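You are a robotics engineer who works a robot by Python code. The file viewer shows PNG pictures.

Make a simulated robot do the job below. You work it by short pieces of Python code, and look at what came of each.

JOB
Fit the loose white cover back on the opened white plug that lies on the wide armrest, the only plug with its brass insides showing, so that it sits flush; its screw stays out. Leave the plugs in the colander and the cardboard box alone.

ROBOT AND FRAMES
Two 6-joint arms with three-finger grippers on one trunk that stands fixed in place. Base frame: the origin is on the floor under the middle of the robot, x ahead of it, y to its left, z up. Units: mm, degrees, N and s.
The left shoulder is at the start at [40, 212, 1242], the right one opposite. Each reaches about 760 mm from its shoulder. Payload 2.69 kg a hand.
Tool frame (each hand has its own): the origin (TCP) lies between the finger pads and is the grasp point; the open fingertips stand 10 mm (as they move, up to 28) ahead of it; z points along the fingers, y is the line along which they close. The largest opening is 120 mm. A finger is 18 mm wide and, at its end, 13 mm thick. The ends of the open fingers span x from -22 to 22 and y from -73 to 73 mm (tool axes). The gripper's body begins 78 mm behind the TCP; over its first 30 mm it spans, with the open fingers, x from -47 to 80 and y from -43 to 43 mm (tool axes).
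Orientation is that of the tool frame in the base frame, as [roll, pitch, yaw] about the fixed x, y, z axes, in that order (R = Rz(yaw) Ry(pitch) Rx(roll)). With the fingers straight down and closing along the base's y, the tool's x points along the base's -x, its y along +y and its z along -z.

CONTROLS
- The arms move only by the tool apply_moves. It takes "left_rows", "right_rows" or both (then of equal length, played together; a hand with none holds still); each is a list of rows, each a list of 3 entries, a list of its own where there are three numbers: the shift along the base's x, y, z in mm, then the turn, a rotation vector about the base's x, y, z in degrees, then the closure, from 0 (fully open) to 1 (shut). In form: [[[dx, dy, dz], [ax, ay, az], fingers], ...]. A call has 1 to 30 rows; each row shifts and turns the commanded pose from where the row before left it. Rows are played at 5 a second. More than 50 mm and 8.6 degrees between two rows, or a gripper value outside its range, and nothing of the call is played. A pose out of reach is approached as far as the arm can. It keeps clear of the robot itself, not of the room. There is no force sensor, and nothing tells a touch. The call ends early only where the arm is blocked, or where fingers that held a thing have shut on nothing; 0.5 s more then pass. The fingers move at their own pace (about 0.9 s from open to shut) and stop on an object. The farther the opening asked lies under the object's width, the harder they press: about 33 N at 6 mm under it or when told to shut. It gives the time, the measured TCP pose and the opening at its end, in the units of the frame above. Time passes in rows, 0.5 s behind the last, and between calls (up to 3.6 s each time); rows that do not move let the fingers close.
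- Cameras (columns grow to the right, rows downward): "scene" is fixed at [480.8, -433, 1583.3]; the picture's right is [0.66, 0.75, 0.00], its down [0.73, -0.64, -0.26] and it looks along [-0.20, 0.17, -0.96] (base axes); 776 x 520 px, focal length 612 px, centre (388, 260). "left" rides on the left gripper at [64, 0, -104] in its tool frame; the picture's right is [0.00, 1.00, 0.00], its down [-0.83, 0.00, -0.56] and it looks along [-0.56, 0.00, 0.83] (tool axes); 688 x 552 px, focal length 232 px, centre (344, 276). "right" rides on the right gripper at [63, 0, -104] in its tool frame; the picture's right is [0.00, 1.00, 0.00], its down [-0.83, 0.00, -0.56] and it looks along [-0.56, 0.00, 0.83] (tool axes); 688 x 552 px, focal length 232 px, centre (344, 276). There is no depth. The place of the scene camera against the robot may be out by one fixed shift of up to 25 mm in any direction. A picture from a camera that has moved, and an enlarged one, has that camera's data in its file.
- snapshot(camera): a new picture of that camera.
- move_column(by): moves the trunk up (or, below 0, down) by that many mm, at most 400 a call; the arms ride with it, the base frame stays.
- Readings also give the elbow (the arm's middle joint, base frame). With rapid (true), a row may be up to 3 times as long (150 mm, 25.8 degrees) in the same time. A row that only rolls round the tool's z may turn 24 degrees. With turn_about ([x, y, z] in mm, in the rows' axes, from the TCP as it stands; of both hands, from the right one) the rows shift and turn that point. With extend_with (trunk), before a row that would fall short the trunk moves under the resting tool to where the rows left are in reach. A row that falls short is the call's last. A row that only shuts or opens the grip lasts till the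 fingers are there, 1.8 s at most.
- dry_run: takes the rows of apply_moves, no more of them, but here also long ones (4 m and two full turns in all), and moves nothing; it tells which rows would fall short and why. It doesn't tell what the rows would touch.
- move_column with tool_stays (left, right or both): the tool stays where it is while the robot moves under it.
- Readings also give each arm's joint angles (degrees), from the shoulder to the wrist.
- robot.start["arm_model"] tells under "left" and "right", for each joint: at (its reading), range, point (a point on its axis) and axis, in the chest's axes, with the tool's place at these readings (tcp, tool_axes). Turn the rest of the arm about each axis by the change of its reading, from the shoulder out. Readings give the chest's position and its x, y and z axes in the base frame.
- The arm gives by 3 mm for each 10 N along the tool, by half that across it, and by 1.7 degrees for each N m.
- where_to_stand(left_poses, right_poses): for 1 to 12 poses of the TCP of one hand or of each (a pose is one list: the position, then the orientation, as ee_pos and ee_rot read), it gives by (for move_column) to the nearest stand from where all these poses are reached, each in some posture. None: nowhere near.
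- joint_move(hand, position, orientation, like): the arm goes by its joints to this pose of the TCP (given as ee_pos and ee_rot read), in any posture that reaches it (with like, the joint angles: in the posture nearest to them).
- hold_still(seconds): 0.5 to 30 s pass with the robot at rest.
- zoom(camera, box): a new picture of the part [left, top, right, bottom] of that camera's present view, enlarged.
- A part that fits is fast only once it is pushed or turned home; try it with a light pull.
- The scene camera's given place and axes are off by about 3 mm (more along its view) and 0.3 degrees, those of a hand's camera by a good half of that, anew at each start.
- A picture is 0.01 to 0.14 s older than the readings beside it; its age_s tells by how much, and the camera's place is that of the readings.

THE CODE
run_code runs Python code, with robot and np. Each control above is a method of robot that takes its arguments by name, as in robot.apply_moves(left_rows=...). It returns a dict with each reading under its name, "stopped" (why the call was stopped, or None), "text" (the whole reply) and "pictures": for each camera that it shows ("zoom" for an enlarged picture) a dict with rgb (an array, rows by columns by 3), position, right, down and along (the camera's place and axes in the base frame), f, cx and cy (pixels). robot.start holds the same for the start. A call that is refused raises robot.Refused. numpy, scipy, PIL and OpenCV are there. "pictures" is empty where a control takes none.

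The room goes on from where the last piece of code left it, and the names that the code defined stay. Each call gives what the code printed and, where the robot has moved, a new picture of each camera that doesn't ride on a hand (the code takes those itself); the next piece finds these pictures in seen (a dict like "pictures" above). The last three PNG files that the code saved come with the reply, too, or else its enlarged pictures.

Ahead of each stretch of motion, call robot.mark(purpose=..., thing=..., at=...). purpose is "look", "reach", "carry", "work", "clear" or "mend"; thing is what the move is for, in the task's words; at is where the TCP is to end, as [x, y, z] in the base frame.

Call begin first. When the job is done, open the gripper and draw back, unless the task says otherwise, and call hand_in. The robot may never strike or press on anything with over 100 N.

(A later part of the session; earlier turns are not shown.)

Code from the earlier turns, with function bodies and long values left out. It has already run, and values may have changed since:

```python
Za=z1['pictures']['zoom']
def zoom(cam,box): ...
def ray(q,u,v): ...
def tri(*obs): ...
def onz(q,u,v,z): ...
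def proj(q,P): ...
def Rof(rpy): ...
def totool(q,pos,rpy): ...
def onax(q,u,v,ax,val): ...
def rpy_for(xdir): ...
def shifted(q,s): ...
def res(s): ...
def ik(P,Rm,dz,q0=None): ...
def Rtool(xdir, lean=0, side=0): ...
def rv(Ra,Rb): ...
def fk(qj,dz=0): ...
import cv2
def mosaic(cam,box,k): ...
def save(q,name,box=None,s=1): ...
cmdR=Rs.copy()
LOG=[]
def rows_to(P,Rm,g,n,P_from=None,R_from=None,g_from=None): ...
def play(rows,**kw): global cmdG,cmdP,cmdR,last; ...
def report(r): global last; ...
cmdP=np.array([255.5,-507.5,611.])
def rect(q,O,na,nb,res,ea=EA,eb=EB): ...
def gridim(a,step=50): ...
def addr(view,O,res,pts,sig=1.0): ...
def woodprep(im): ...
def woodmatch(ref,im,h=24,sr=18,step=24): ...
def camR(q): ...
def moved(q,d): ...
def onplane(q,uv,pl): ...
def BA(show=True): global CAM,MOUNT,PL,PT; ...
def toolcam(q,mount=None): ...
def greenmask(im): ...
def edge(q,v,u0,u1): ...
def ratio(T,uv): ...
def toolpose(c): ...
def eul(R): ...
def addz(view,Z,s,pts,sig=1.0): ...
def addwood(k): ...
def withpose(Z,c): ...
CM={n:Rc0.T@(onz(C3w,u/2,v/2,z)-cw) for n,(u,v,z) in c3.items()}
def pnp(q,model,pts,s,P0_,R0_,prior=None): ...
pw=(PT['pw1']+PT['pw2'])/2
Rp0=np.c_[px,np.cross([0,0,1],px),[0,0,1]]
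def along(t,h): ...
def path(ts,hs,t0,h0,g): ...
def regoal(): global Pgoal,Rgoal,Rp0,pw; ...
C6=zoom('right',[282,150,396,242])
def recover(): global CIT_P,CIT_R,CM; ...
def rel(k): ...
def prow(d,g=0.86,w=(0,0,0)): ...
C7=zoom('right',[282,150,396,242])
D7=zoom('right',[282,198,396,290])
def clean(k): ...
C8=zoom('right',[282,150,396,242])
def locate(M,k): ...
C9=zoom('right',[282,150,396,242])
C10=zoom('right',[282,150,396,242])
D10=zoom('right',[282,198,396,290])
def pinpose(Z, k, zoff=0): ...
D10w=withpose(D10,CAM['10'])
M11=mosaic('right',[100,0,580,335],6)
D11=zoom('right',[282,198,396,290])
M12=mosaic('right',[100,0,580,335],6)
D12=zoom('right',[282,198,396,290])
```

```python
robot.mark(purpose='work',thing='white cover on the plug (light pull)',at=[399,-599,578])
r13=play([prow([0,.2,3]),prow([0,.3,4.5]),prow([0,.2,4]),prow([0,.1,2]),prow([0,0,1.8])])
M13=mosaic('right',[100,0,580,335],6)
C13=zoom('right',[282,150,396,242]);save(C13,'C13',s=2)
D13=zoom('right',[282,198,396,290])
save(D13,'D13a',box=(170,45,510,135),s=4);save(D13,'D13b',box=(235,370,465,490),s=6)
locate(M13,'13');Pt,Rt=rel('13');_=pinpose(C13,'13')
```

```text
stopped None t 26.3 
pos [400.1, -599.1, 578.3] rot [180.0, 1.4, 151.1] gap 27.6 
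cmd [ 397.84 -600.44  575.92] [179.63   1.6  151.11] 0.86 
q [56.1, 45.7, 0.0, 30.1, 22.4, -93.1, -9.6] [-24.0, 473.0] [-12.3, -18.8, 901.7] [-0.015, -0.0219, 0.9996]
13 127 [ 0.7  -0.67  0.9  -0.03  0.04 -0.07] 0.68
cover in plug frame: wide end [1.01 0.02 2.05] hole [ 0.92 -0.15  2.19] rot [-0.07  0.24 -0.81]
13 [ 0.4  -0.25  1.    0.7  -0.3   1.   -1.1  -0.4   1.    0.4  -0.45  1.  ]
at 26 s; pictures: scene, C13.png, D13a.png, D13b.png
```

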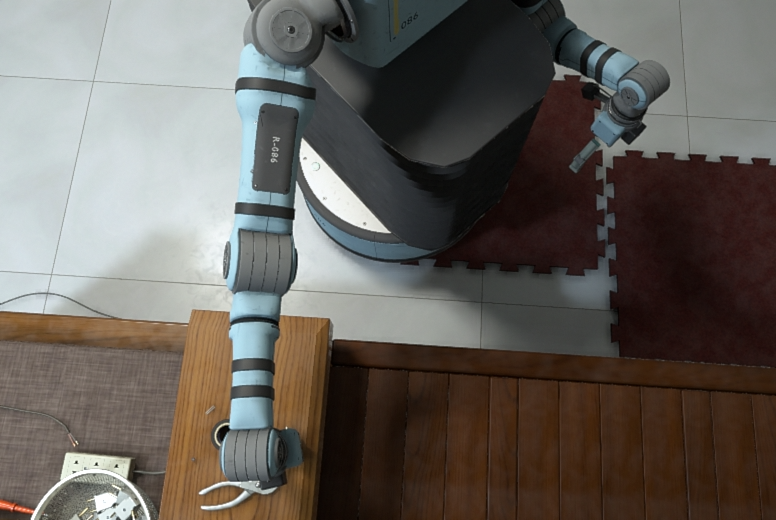

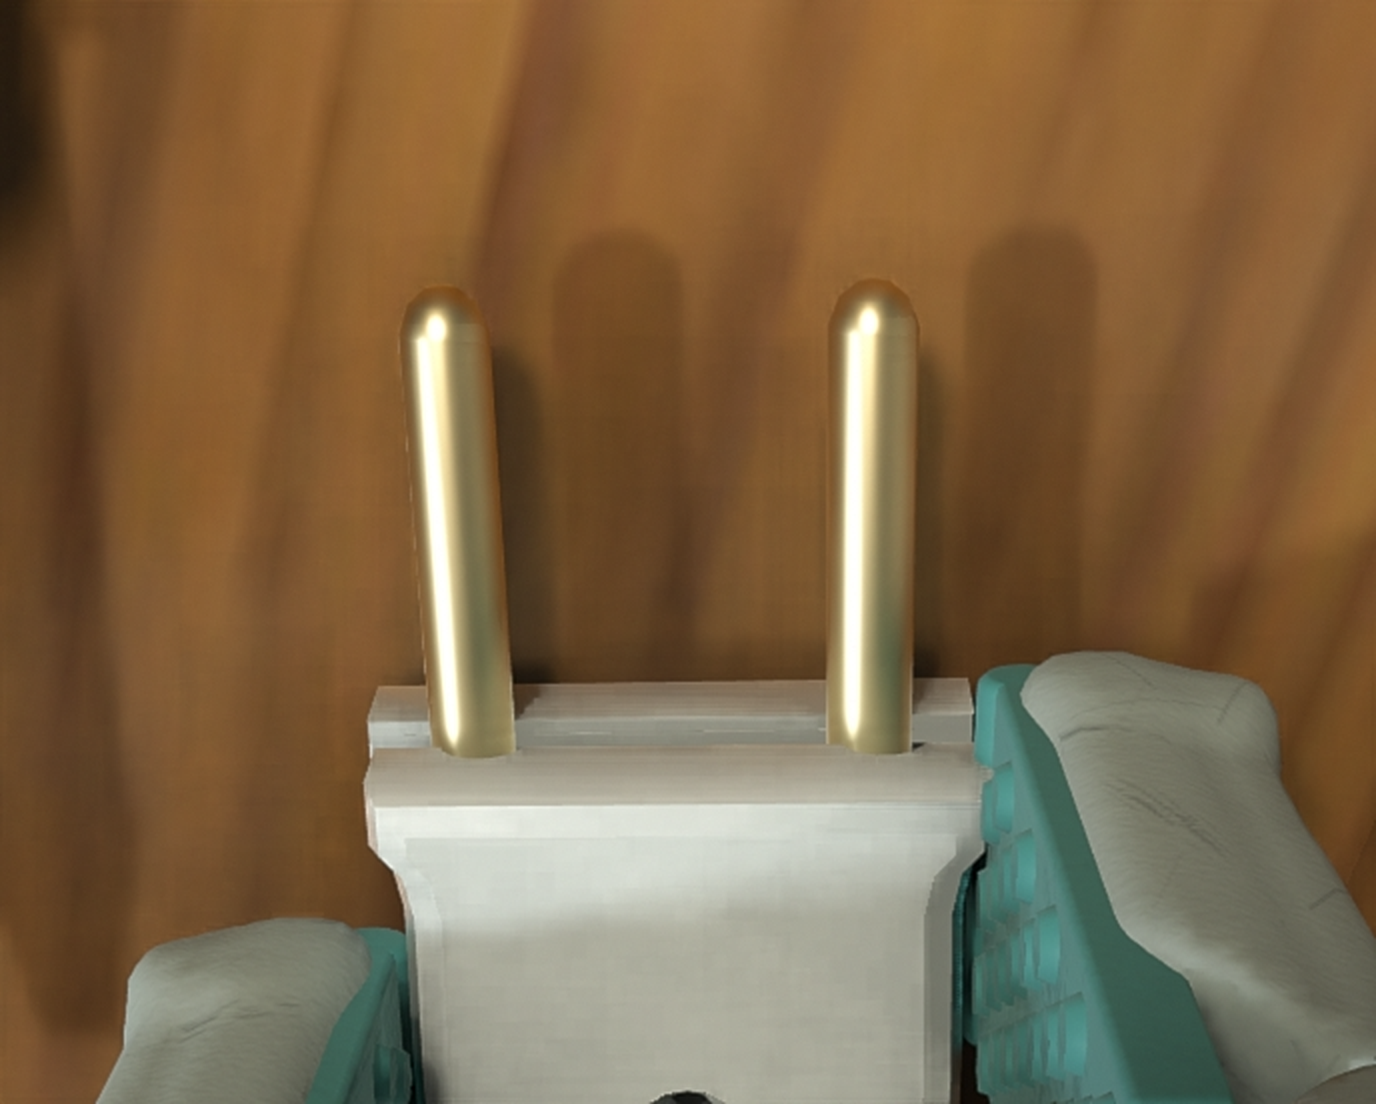

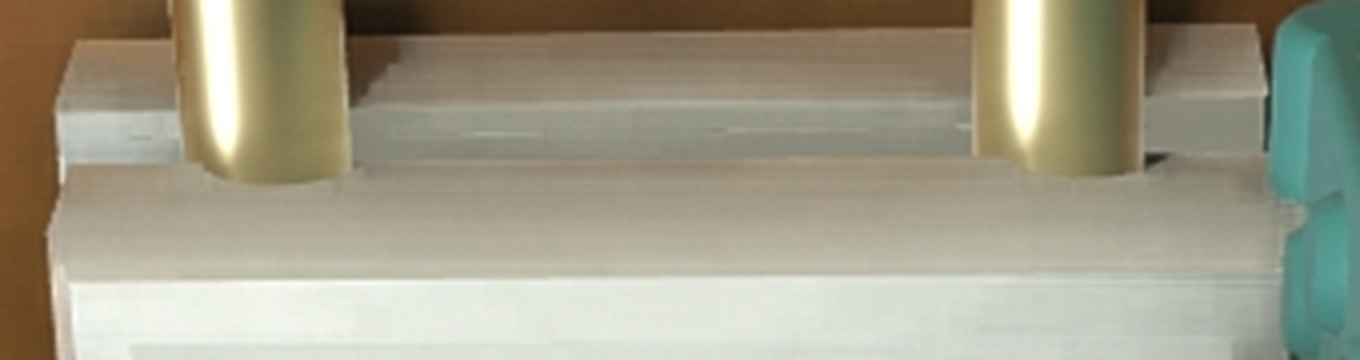

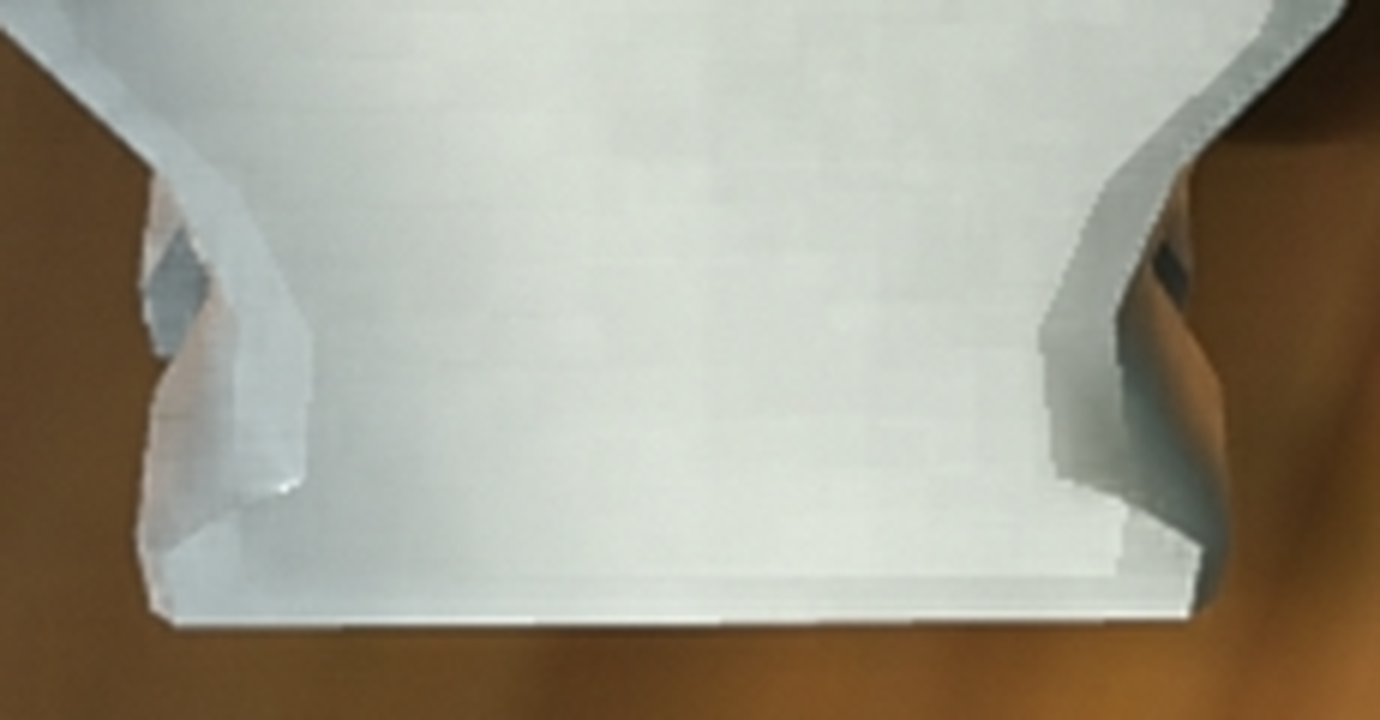

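```python
Dw=withpose(D13,CAM['13'])
f_=lambda u,v:Rp0.T@(onz(Dw,u,v,pw[2])-pw)
a1,a2=f_(170+57/4,45+112/4),f_(170+1267/4,45+95/4)
b1,b2=f_(235+142/6,370+290/6),f_(235+1190/6,370+285/6)
print(a1,a2,b1,b2)
wa,wb=(a1+a2)/2,(b1+b2)/2
print('plug wide',wa,'narrow',wb,'yaw',np.degrees((wb[1]-wa[1])/(wb[0]-wa[0])),np.degrees(-(a2[0]-a1[0])/(a2[1]-a1[1])))
for k in ('7','8','9','10','11','12','13'): print(k,end=' ');rel(k)
for p,_,_ in LOG[-7:]: print(Rp0.T@(p-LOG[-1][0]))
```

```text
[  0.29 -14.93   0.  ] [ 0.71 13.95  0.  ] [ 39.7  -10.82   0.  ] [40.14  8.68  0.  ]
plug wide [ 0.5  -0.49  0.  ] narrow [39.92 -1.07  0.  ] yaw -0.8448457016366062 -0.8156654281307507
7 cover in plug frame: wide end [-0.4   0.25  3.7 ] hole [-0.48  0.39  3.89] rot [0.07 0.08 0.2 ]
8 cover in plug frame: wide end [-0.11 -0.16  0.12] hole [-0.19 -0.02  0.32] rot [0.05 0.06 0.18]
9 cover in plug frame: wide end [-0.06  0.56 -0.5 ] hole [-0.14  0.4  -0.2 ] rot [-0.1  -0.27 -0.79]
10 cover in plug frame: wide end [ 0.07 -0.46  2.72] hole [-0.02 -0.61  2.81] rot [-0.05  0.41 -0.75]
11 cover in plug frame: wide end [0.07 0.21 0.22] hole [-0.02  0.03  0.4 ] rot [-0.11  0.11 -0.85]
12 cover in plug frame: wide end [-0.65 -0.01 -0.93] hole [-0.74 -0.2  -0.63] rot [-0.07 -0.29 -0.87]
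13 cover in plug frame: wide end [1.01 0.02 2.05] hole [ 0.92 -0.15  2.19] rot [-0.07  0.24 -0.81]
[-0.35  0.2   1.3 ]
[ 0.  -0.1 -3.5]
[ 0.  -0.1 -9.5]
[ 0.  -0.1  0.7]
[ 0.  -0.1 -3.3]
[ -0.   -0.8 -15.3]
[0. 0. 0.]
at 26 s; pictures: none, as the robot has not moved
```

```python
robot.mark(purpose='work',thing='white cover on the opened white plug',at=[399,-599,576])
r14=play([prow([-.25,-.55,-.7]),prow([0,0,-.8]),prow([0,0,-.6])])
M14=mosaic('right',[100,0,580,335],6)
C14=zoom('right',[282,150,396,242])
D14=zoom('right',[282,198,396,290]);save(D14,'D14')
save(D14,'D14a',box=(170,45,510,135),s=4);save(D14,'D14b',box=(235,370,465,490),s=6)
locate(M14,'14');Pt,Rt=rel('14');_=pinpose(C14,'14')
```

```text
stopped None t 27.1 
pos [399.1, -599.9, 576.9] rot [180.0, 1.3, 151.1] gap 27.6 
cmd [ 397.36 -600.81  573.82] [179.63   1.6  151.11] 0.86 
q [56.2, 45.7, 0.0, 29.6, 22.4, -92.8, -9.8] [-24.0, 473.0] [-12.4, -18.8, 901.7] [-0.015, -0.0219, 0.9996]
14 128 [-0.52 -0.31  0.49  0.07  0.01 -0.05] 0.56
cover in plug frame: wide end [ 0.81 -0.65  0.66] hole [ 0.72 -0.82  0.79] rot [-0.03  0.28 -0.84]
14 [ 0.45 -0.2   1.    0.7  -0.2   1.   -0.55 -0.35  1.    0.8  -0.4   1.  ]
at 27 s; pictures: scene, D14.png, D14a.png, D14b.png
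```

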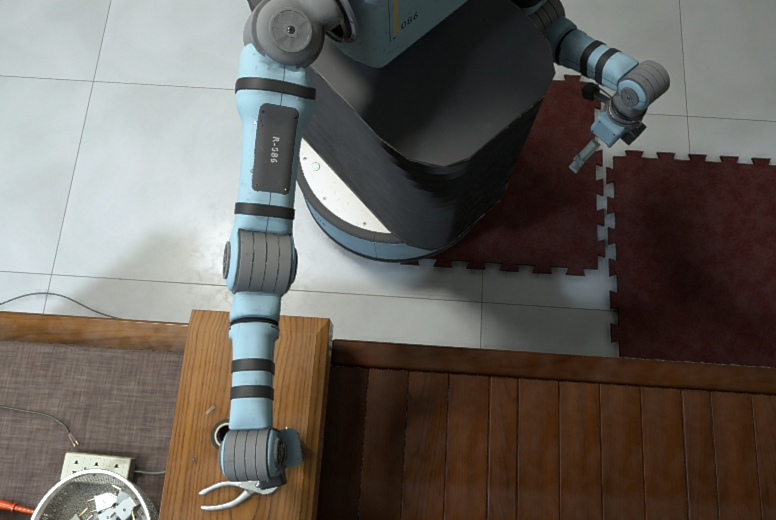

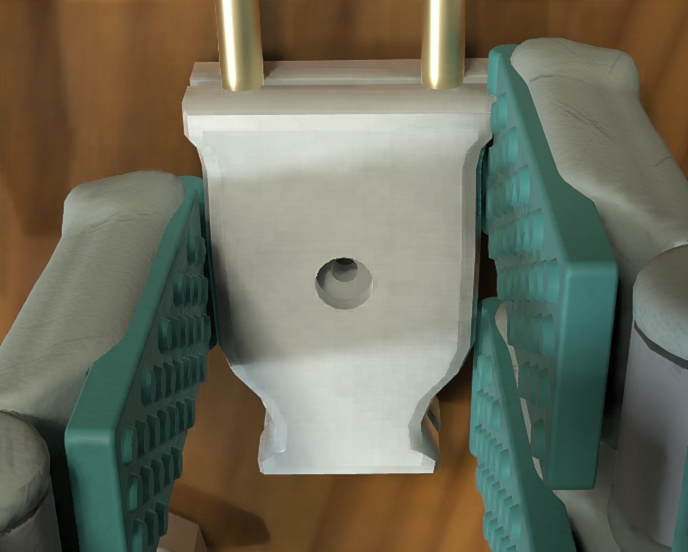

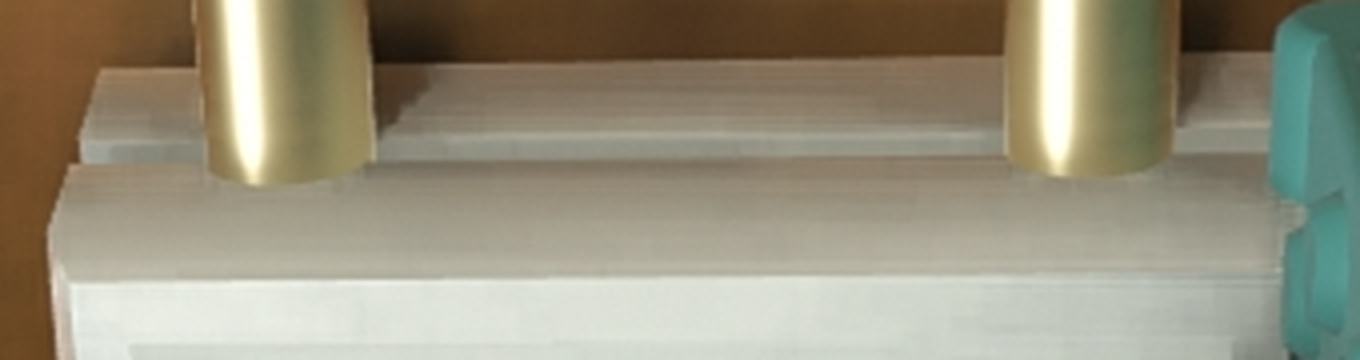

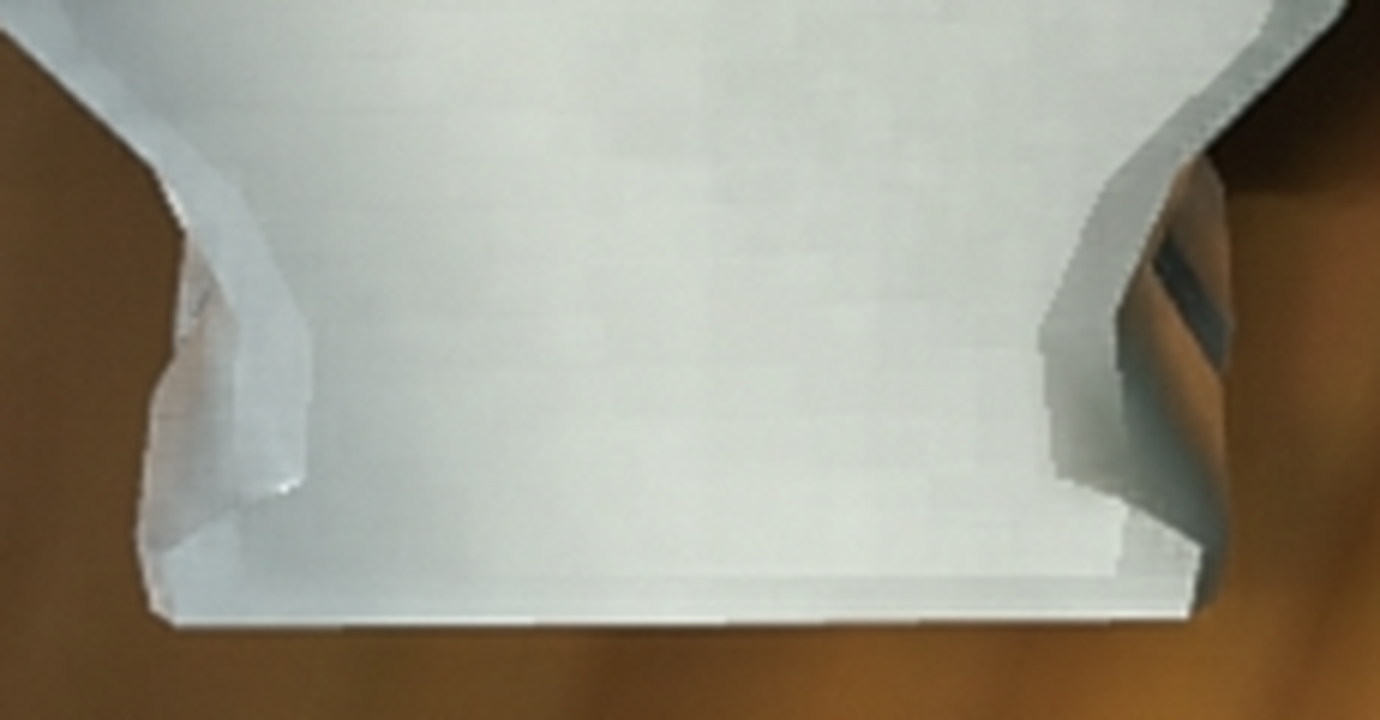

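```python
r15=play([prow([-.3,.15,-.4]),prow([0,0,-.8]),prow([0,0,-1.5]),prow([0,0,-2.3]),prow([0,0,0]),prow([0,0,2.6])])
M15=mosaic('right',[100,0,580,335],6)
C15=zoom('right',[282,150,396,242])
D15=zoom('right',[282,198,396,290]);save(D15,'D15',s=2)
save(D15,'D15a',box=(170,45,510,135),s=4);save(D15,'D15b',box=(235,370,465,490),s=6)
locate(M15,'15');Pt,Rt=rel('15');_=pinpose(C15,'15')
```

```text
stopped None t 28.6 
pos [398.2, -597.8, 574.6] rot [-180.0, 1.4, 151.0] gap 27.6 
cmd [ 397.17 -600.54  571.42] [179.63   1.6  151.11] 0.86 
q [56.3, 45.6, 0.0, 28.9, 22.2, -92.2, -9.9] [-24.0, 473.0] [-15.1, -18.6, 902.5] [-0.0162, -0.0201, 0.9997]
15 128 [ 1.19  0.53 -0.38 -0.03 -0.05  0.  ] 0.5
cover in plug frame: wide end [-0.57 -0.33 -0.23] hole [-0.66 -0.52 -0.1 ] rot [-0.11  0.26 -0.89]
15 [-0.85 -0.2   1.   -0.55 -0.25  1.   -0.3  -0.4   1.    0.15 -0.45  1.  ]
at 29 s; pictures: scene, D15.png, D15a.png, D15b.png
```

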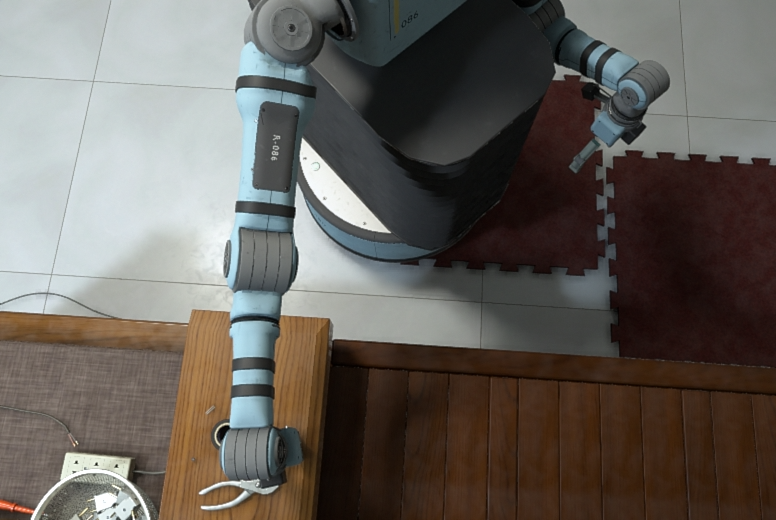

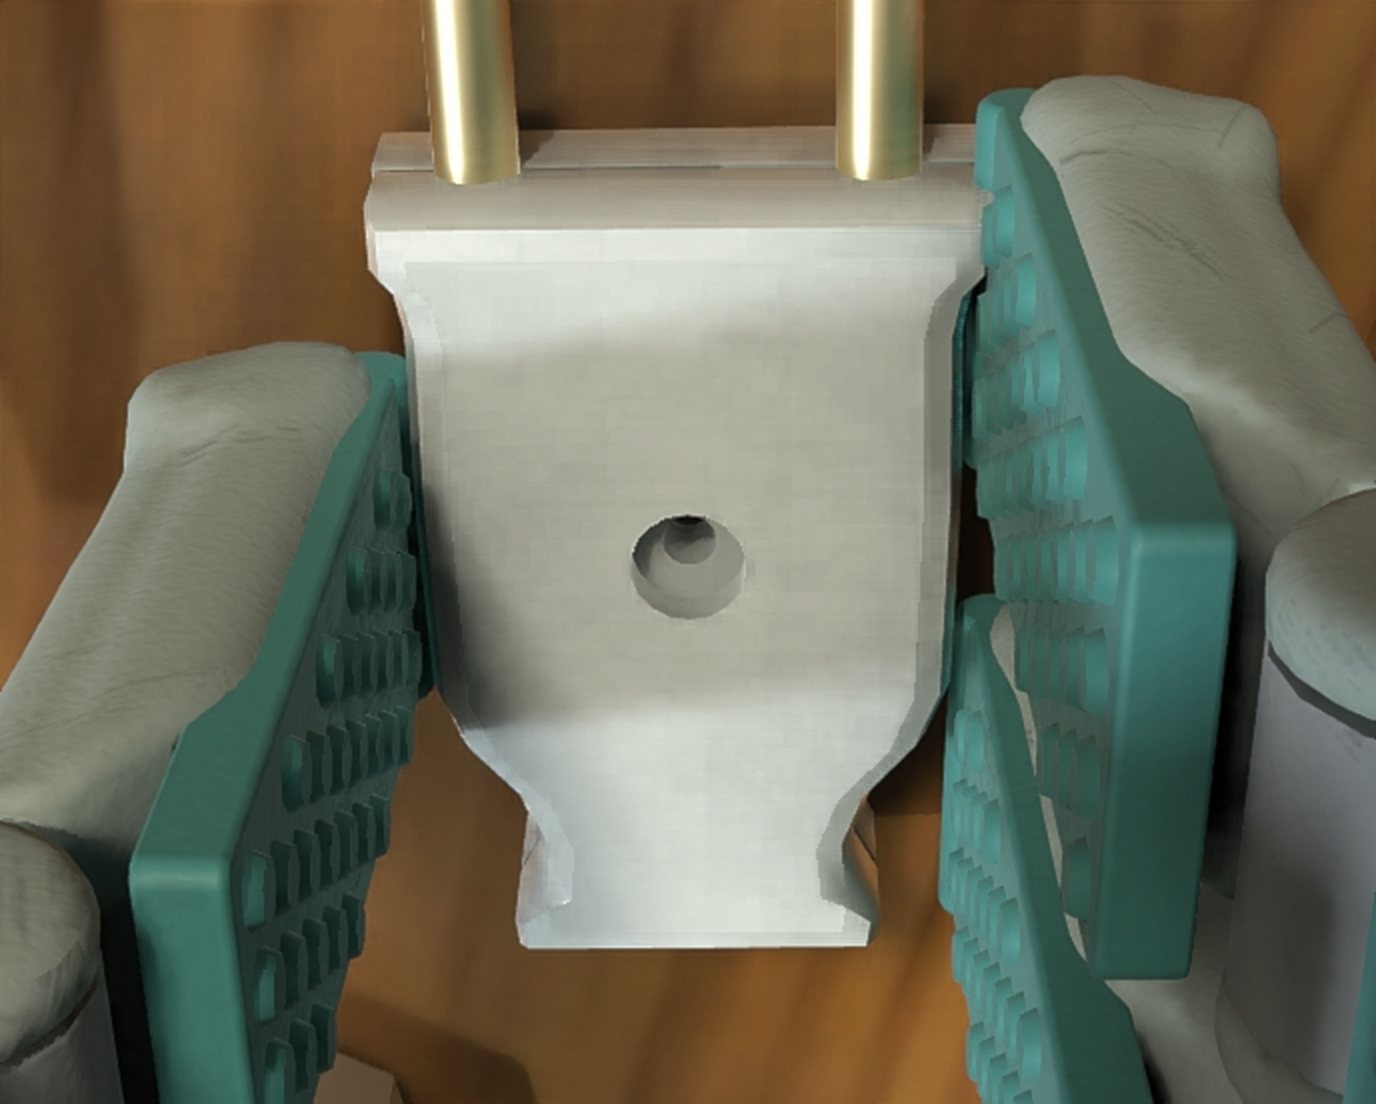

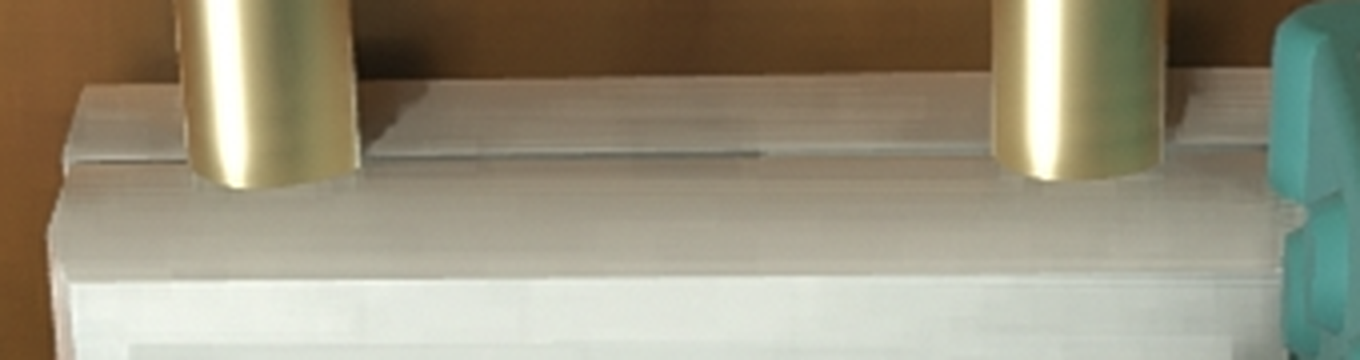

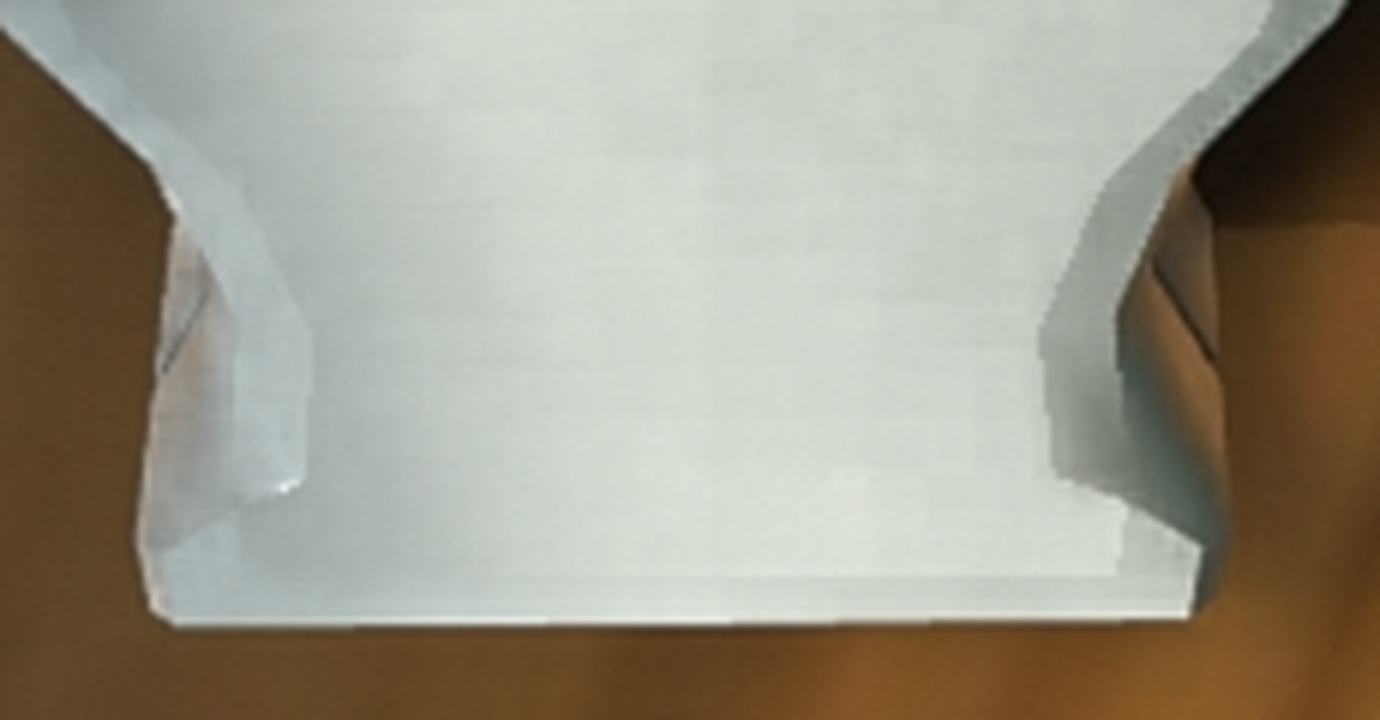

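```python
robot.mark(purpose='clear',thing='white plug with its cover on',at=[398,-598,760])
rows=[prow([0,0,0],.79),prow([0,0,.6],.745),prow([0,0,.6],.70),prow([0,0,2],.68),prow([0,0,7],.68),prow([0,0,13],.68),prow([0,0,12],.66)]
print(robot.dry_run(right_rows=rows)['text'])
r16=play(rows)
M16=mosaic('right',[100,0,580,335],6);locate(M16,'16')
D16=zoom('right',[282,160,396,252]);save(D16,'D16',s=2)
```

```text
every row is in reach
stopped None t 31.2 
pos [398.3, -599.1, 608.2] rot [179.8, 1.6, 151.1] gap 41.6 
cmd [ 397.17 -600.54  606.62] [179.63   1.6  151.11] 0.66 
q [54.8, 47.5, 0.0, 38.8, 24.7, -100.3, -7.4] [-24.0, 473.0] [-14.7, -19.2, 902.6] [-0.015, -0.0219, 0.9996]
16 135 [ 0.03  1.11  0.47  0.08 -0.04 -0.06] 0.46
at 31 s; pictures: scene, D16.png
```

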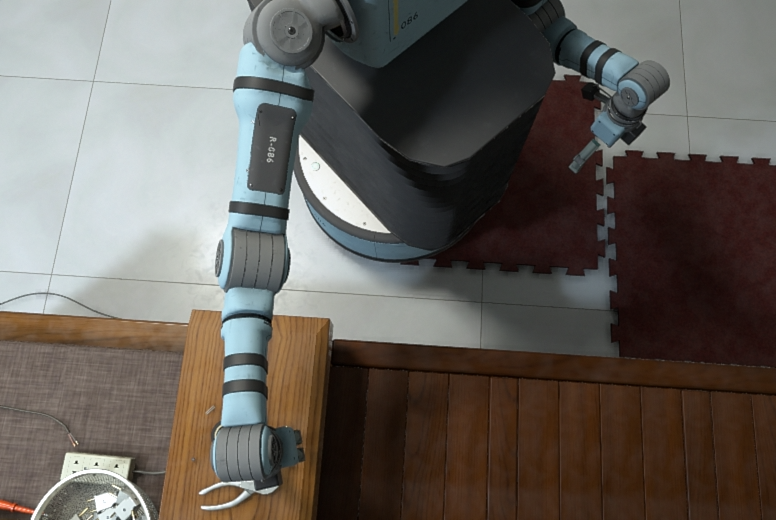

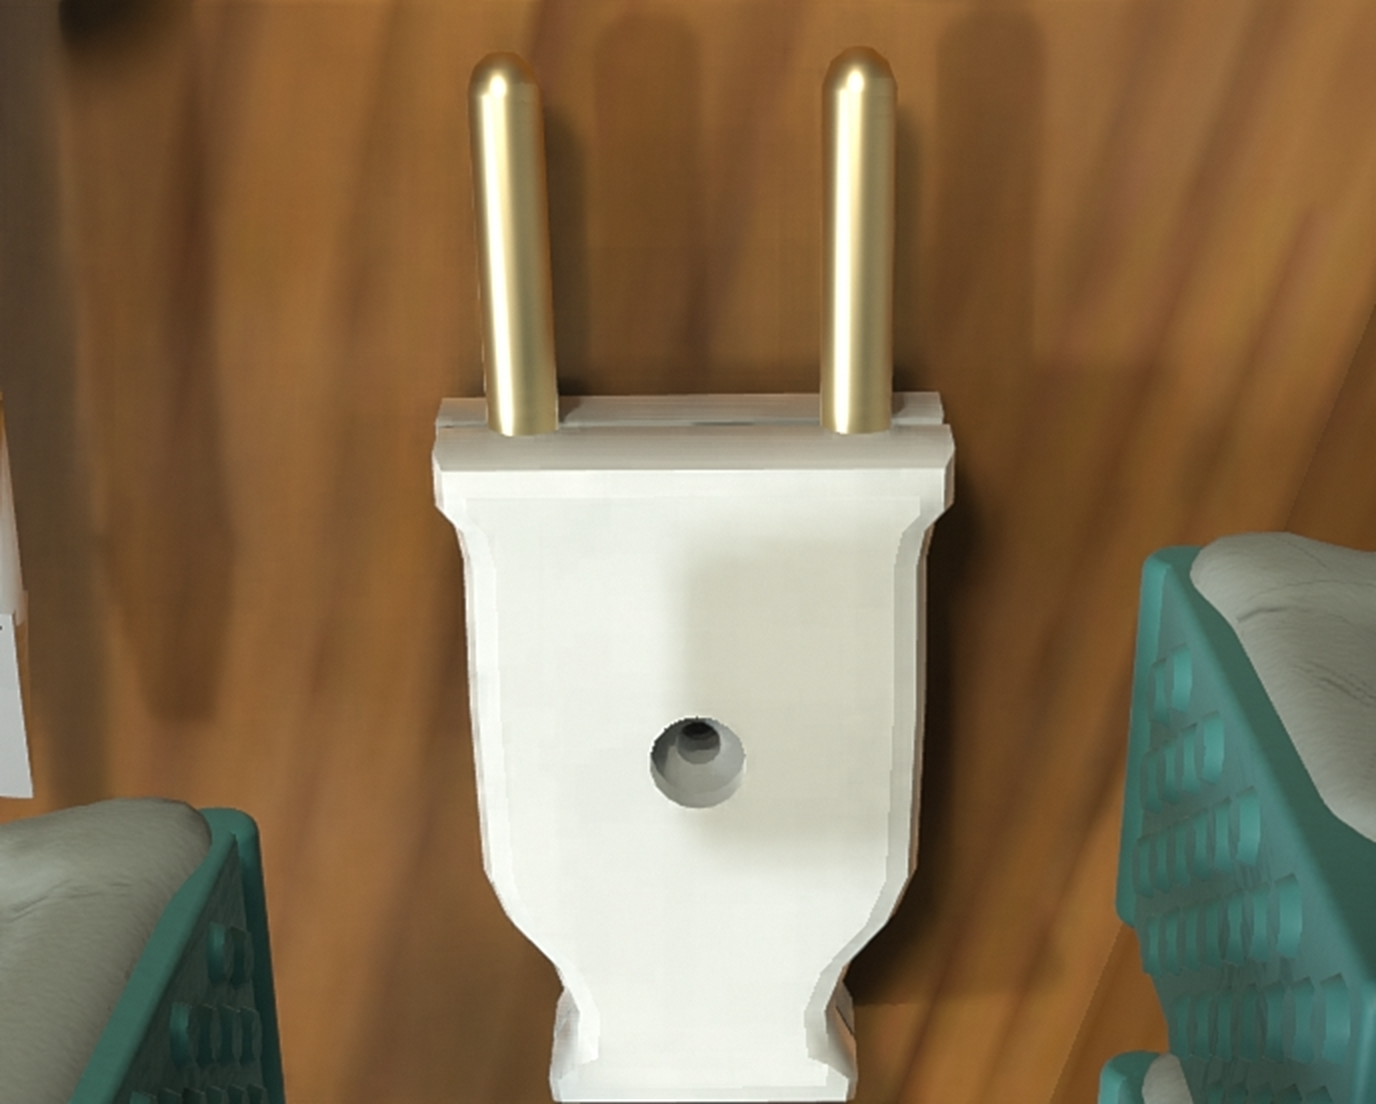

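```python
E16=zoom('right',[282,178,396,270]);save(E16,'E16',s=2)
Dw=withpose(D16,CAM['16'])
pts=dict(cwb2=(437,428),cwb1=(950,424),v2=(432,452),t2=(442,472),ch=(698,762),cn2=(560,1102),cn1=(847,1101))
_=pnp(Dw,CM,pts,2,pw,Rp0);_=pnp(Dw,CM,pts,2,pw,Rp0,[99,99,.3,.6,.6,99])
print('plug',f_(0,0)*0,[Rp0.T@(onz(Dw,u/2,v/2,pw[2]+z)-pw) for u,v,z in ((442,398,-5.55),(938,391,-5.55),(943,416,0))])
_=pinpose(D16,'16')
```

```text
pnp [-0.4  -0.13  0.49 -0.13  0.1  -1.25] sd [0.1  0.03 0.3  0.42 0.28 0.1 ] rms 0.47
pnp [-0.28 -0.16  0.12 -0.   -0.14 -1.2 ] sd [0.05 0.03 0.13 0.24 0.17 0.08] rms 0.43
plug [-0. -0.  0.] [array([ -0.65, -15.01,  -5.55]), array([-0.24, 14.1 , -5.55]), array([-0.39, 14.06,  0.  ])]
16 [-0.6  -0.15  1.   -0.35 -0.15  1.   -0.05 -0.3   1.   -0.85 -0.3   1.  ]
at 31 s; pictures: E16.png
```

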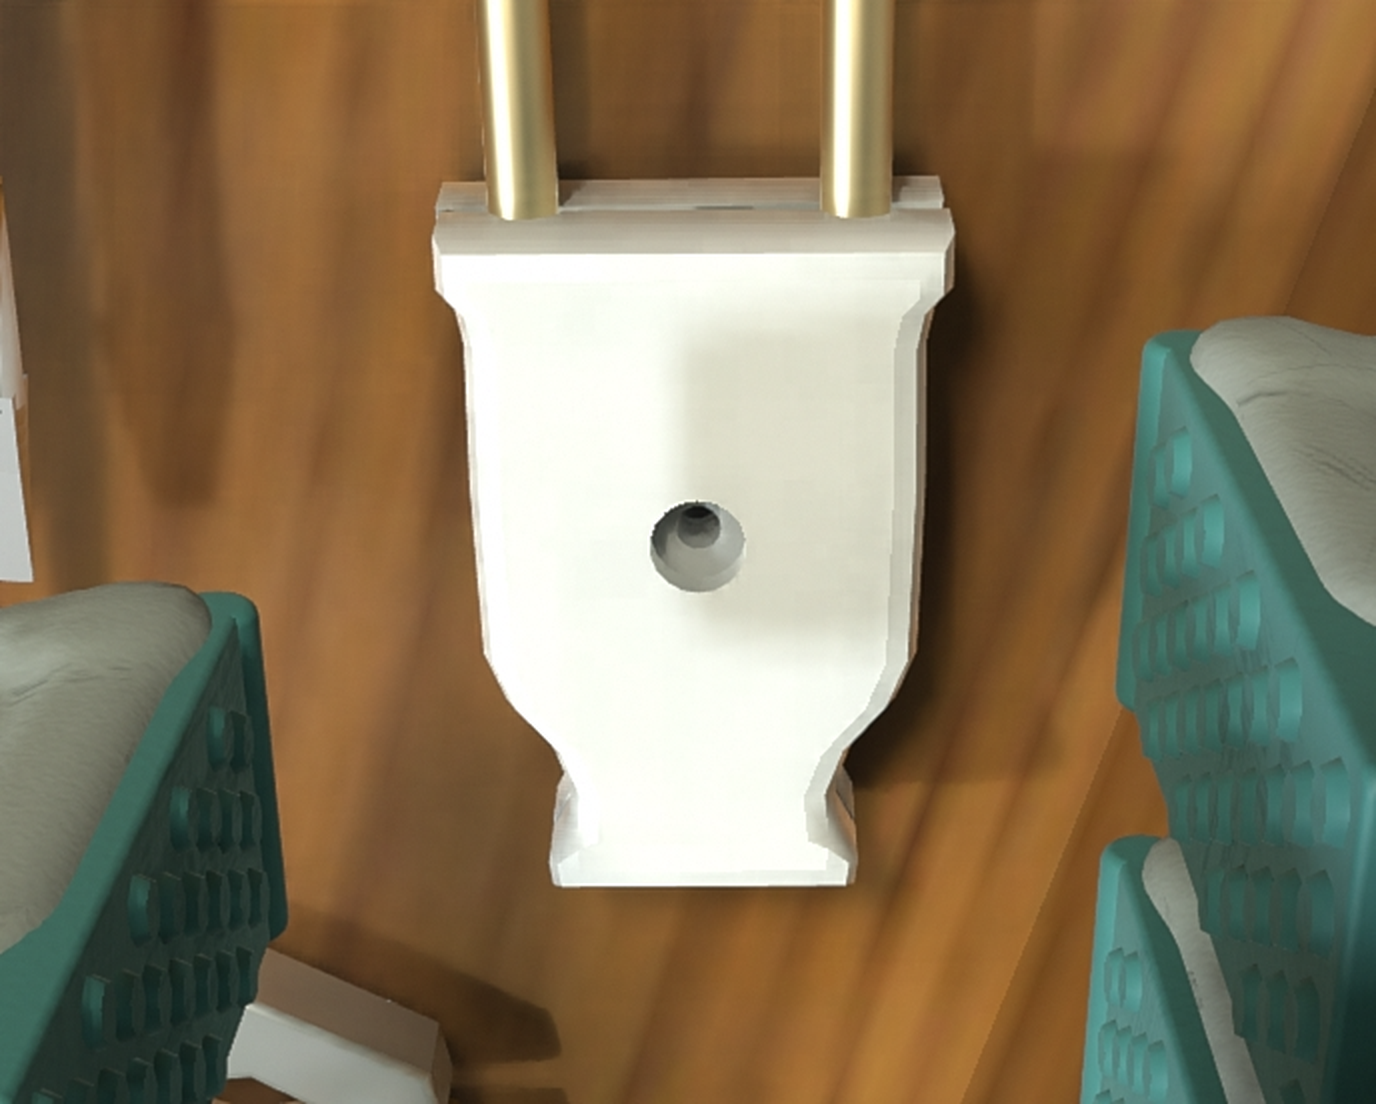

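```python
goal=cmdP+Rp0@np.array([-50,0,20])
rows=rows_to(goal,cmdR,0.0,5)
t=robot.dry_run(right_rows=rows)['text'];print(t)
assert 'every row' in t
robot.mark(purpose='clear',thing='white plug with its cover on',at=[float(x) for x in goal+[0,0,130]])
r17=play(rows)
r18=robot.move_column(by=130);cmdP=cmdP+[0,0,130];report(r18)
F1=zoom('scene',[250,415,320,475]);save(F1,'F1')
F2=zoom('scene',[140,290,370,520]);save(np.hstack([Za['rgb'],F2['rgb']]),'F2')
save(robot.snapshot(camera='right')['pictures']['right'],'F3',s=2)
```

```text
every row is in reach
stopped None t 33.3 
pos [352.6, -576.7, 628.9] rot [179.7, 1.8, 151.0] gap 119.3 
cmd [ 352.57 -577.93  626.62] [179.63   1.6  151.11] 0.0 
q [33.6, 57.9, 0.0, 68.8, 47.3, -109.4, 9.1] [-24.0, 473.0] [-14.8, -19.1, 902.6] [-0.0152, -0.0218, 0.9996]
stopped None t 35.4 
pos [353.6, -575.6, 759.2] rot [179.8, 1.9, 151.0] gap 119.3 
cmd [ 352.57 -577.93  756.62] [179.63   1.6  151.11] 0.0 
q [34.0, 57.3, 0.0, 69.2, 46.7, -109.8, 9.5] [-154.0, 343.0] [-15.3, -21.5, 1030.9] [-0.015, -0.0218, 0.9996]
at 35 s; pictures: scene, F1.png, F2.png, F3.png
```

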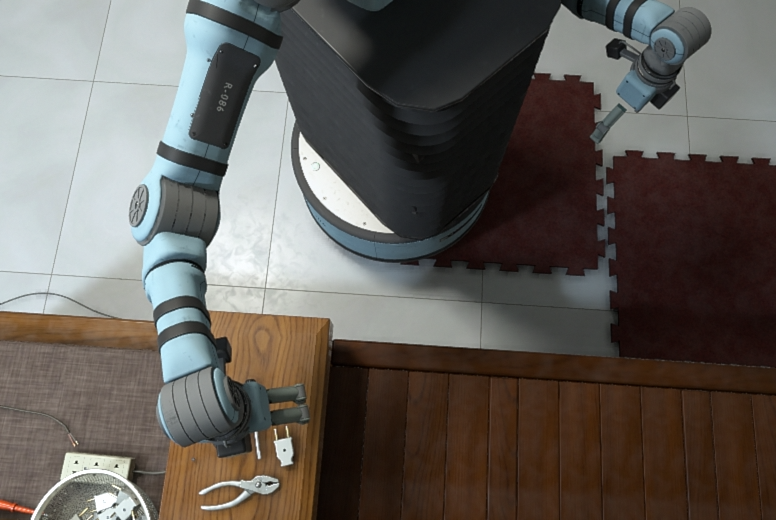

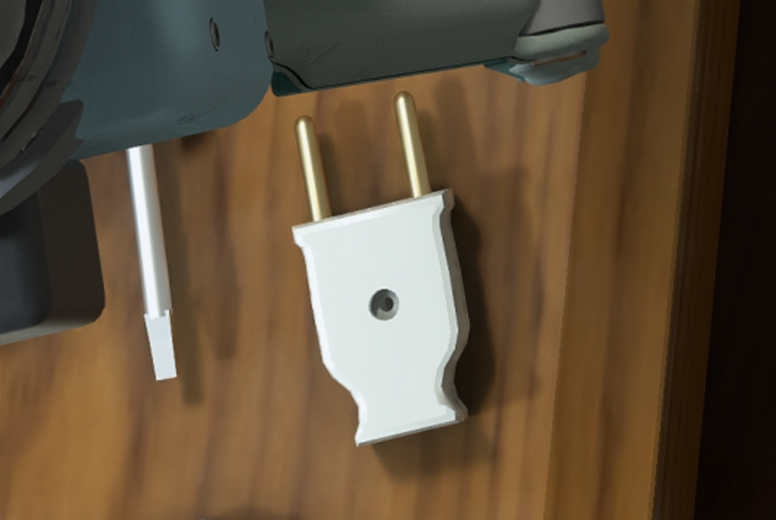

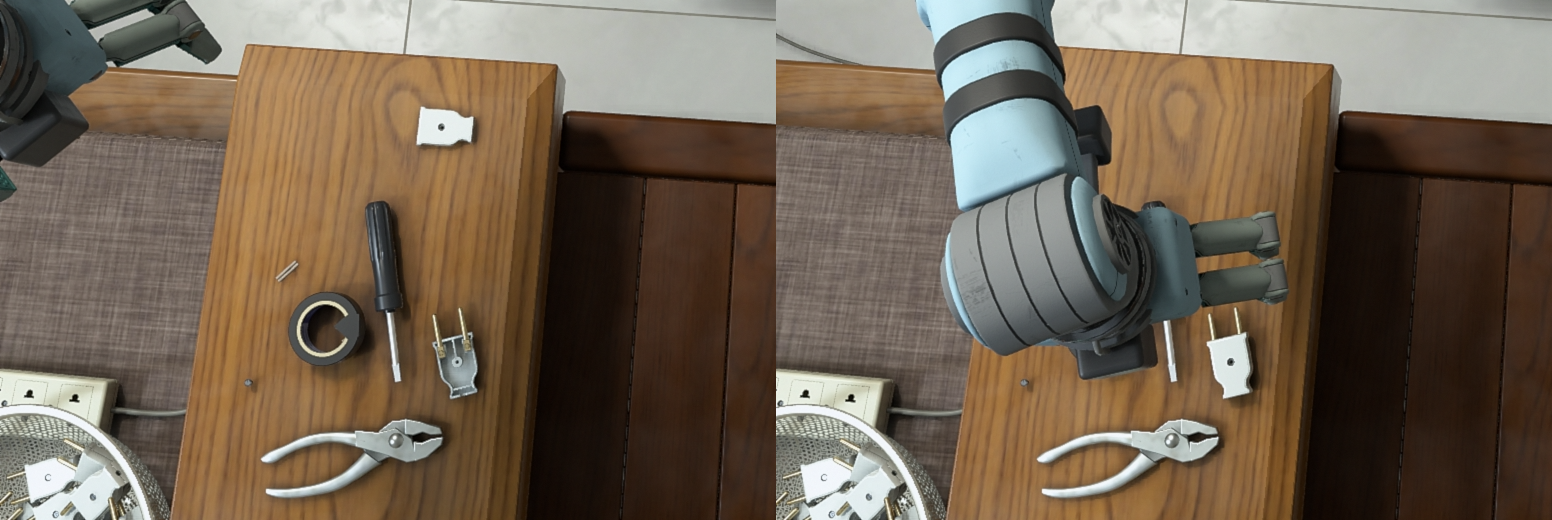

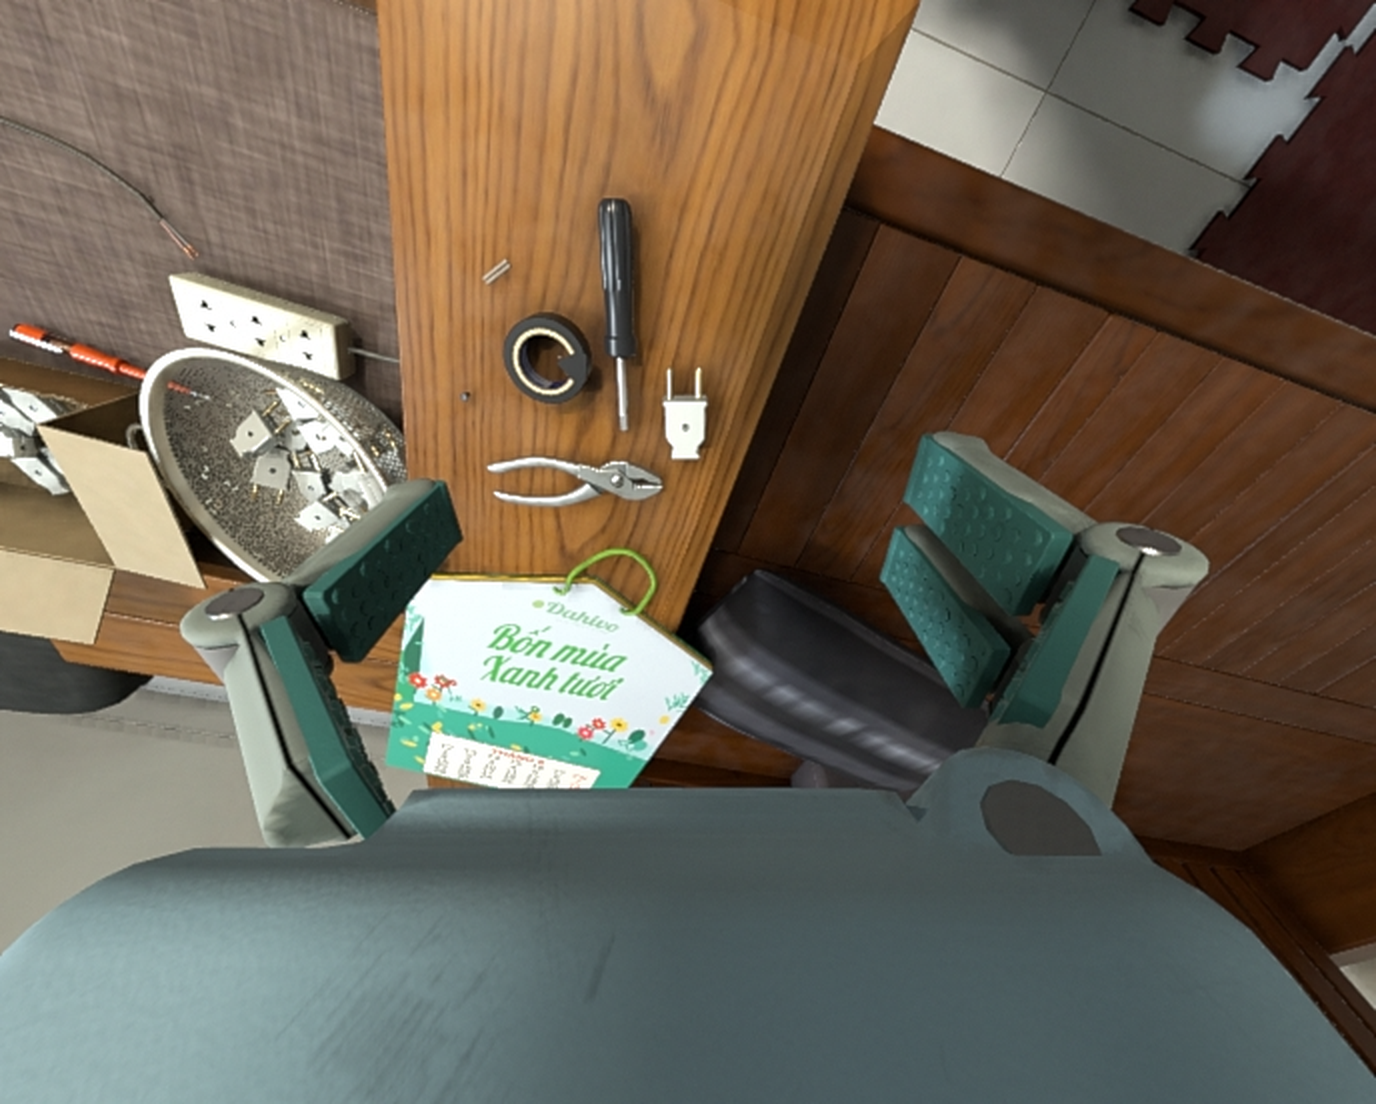

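Request:
hand_in()

```text
Handed in.
```

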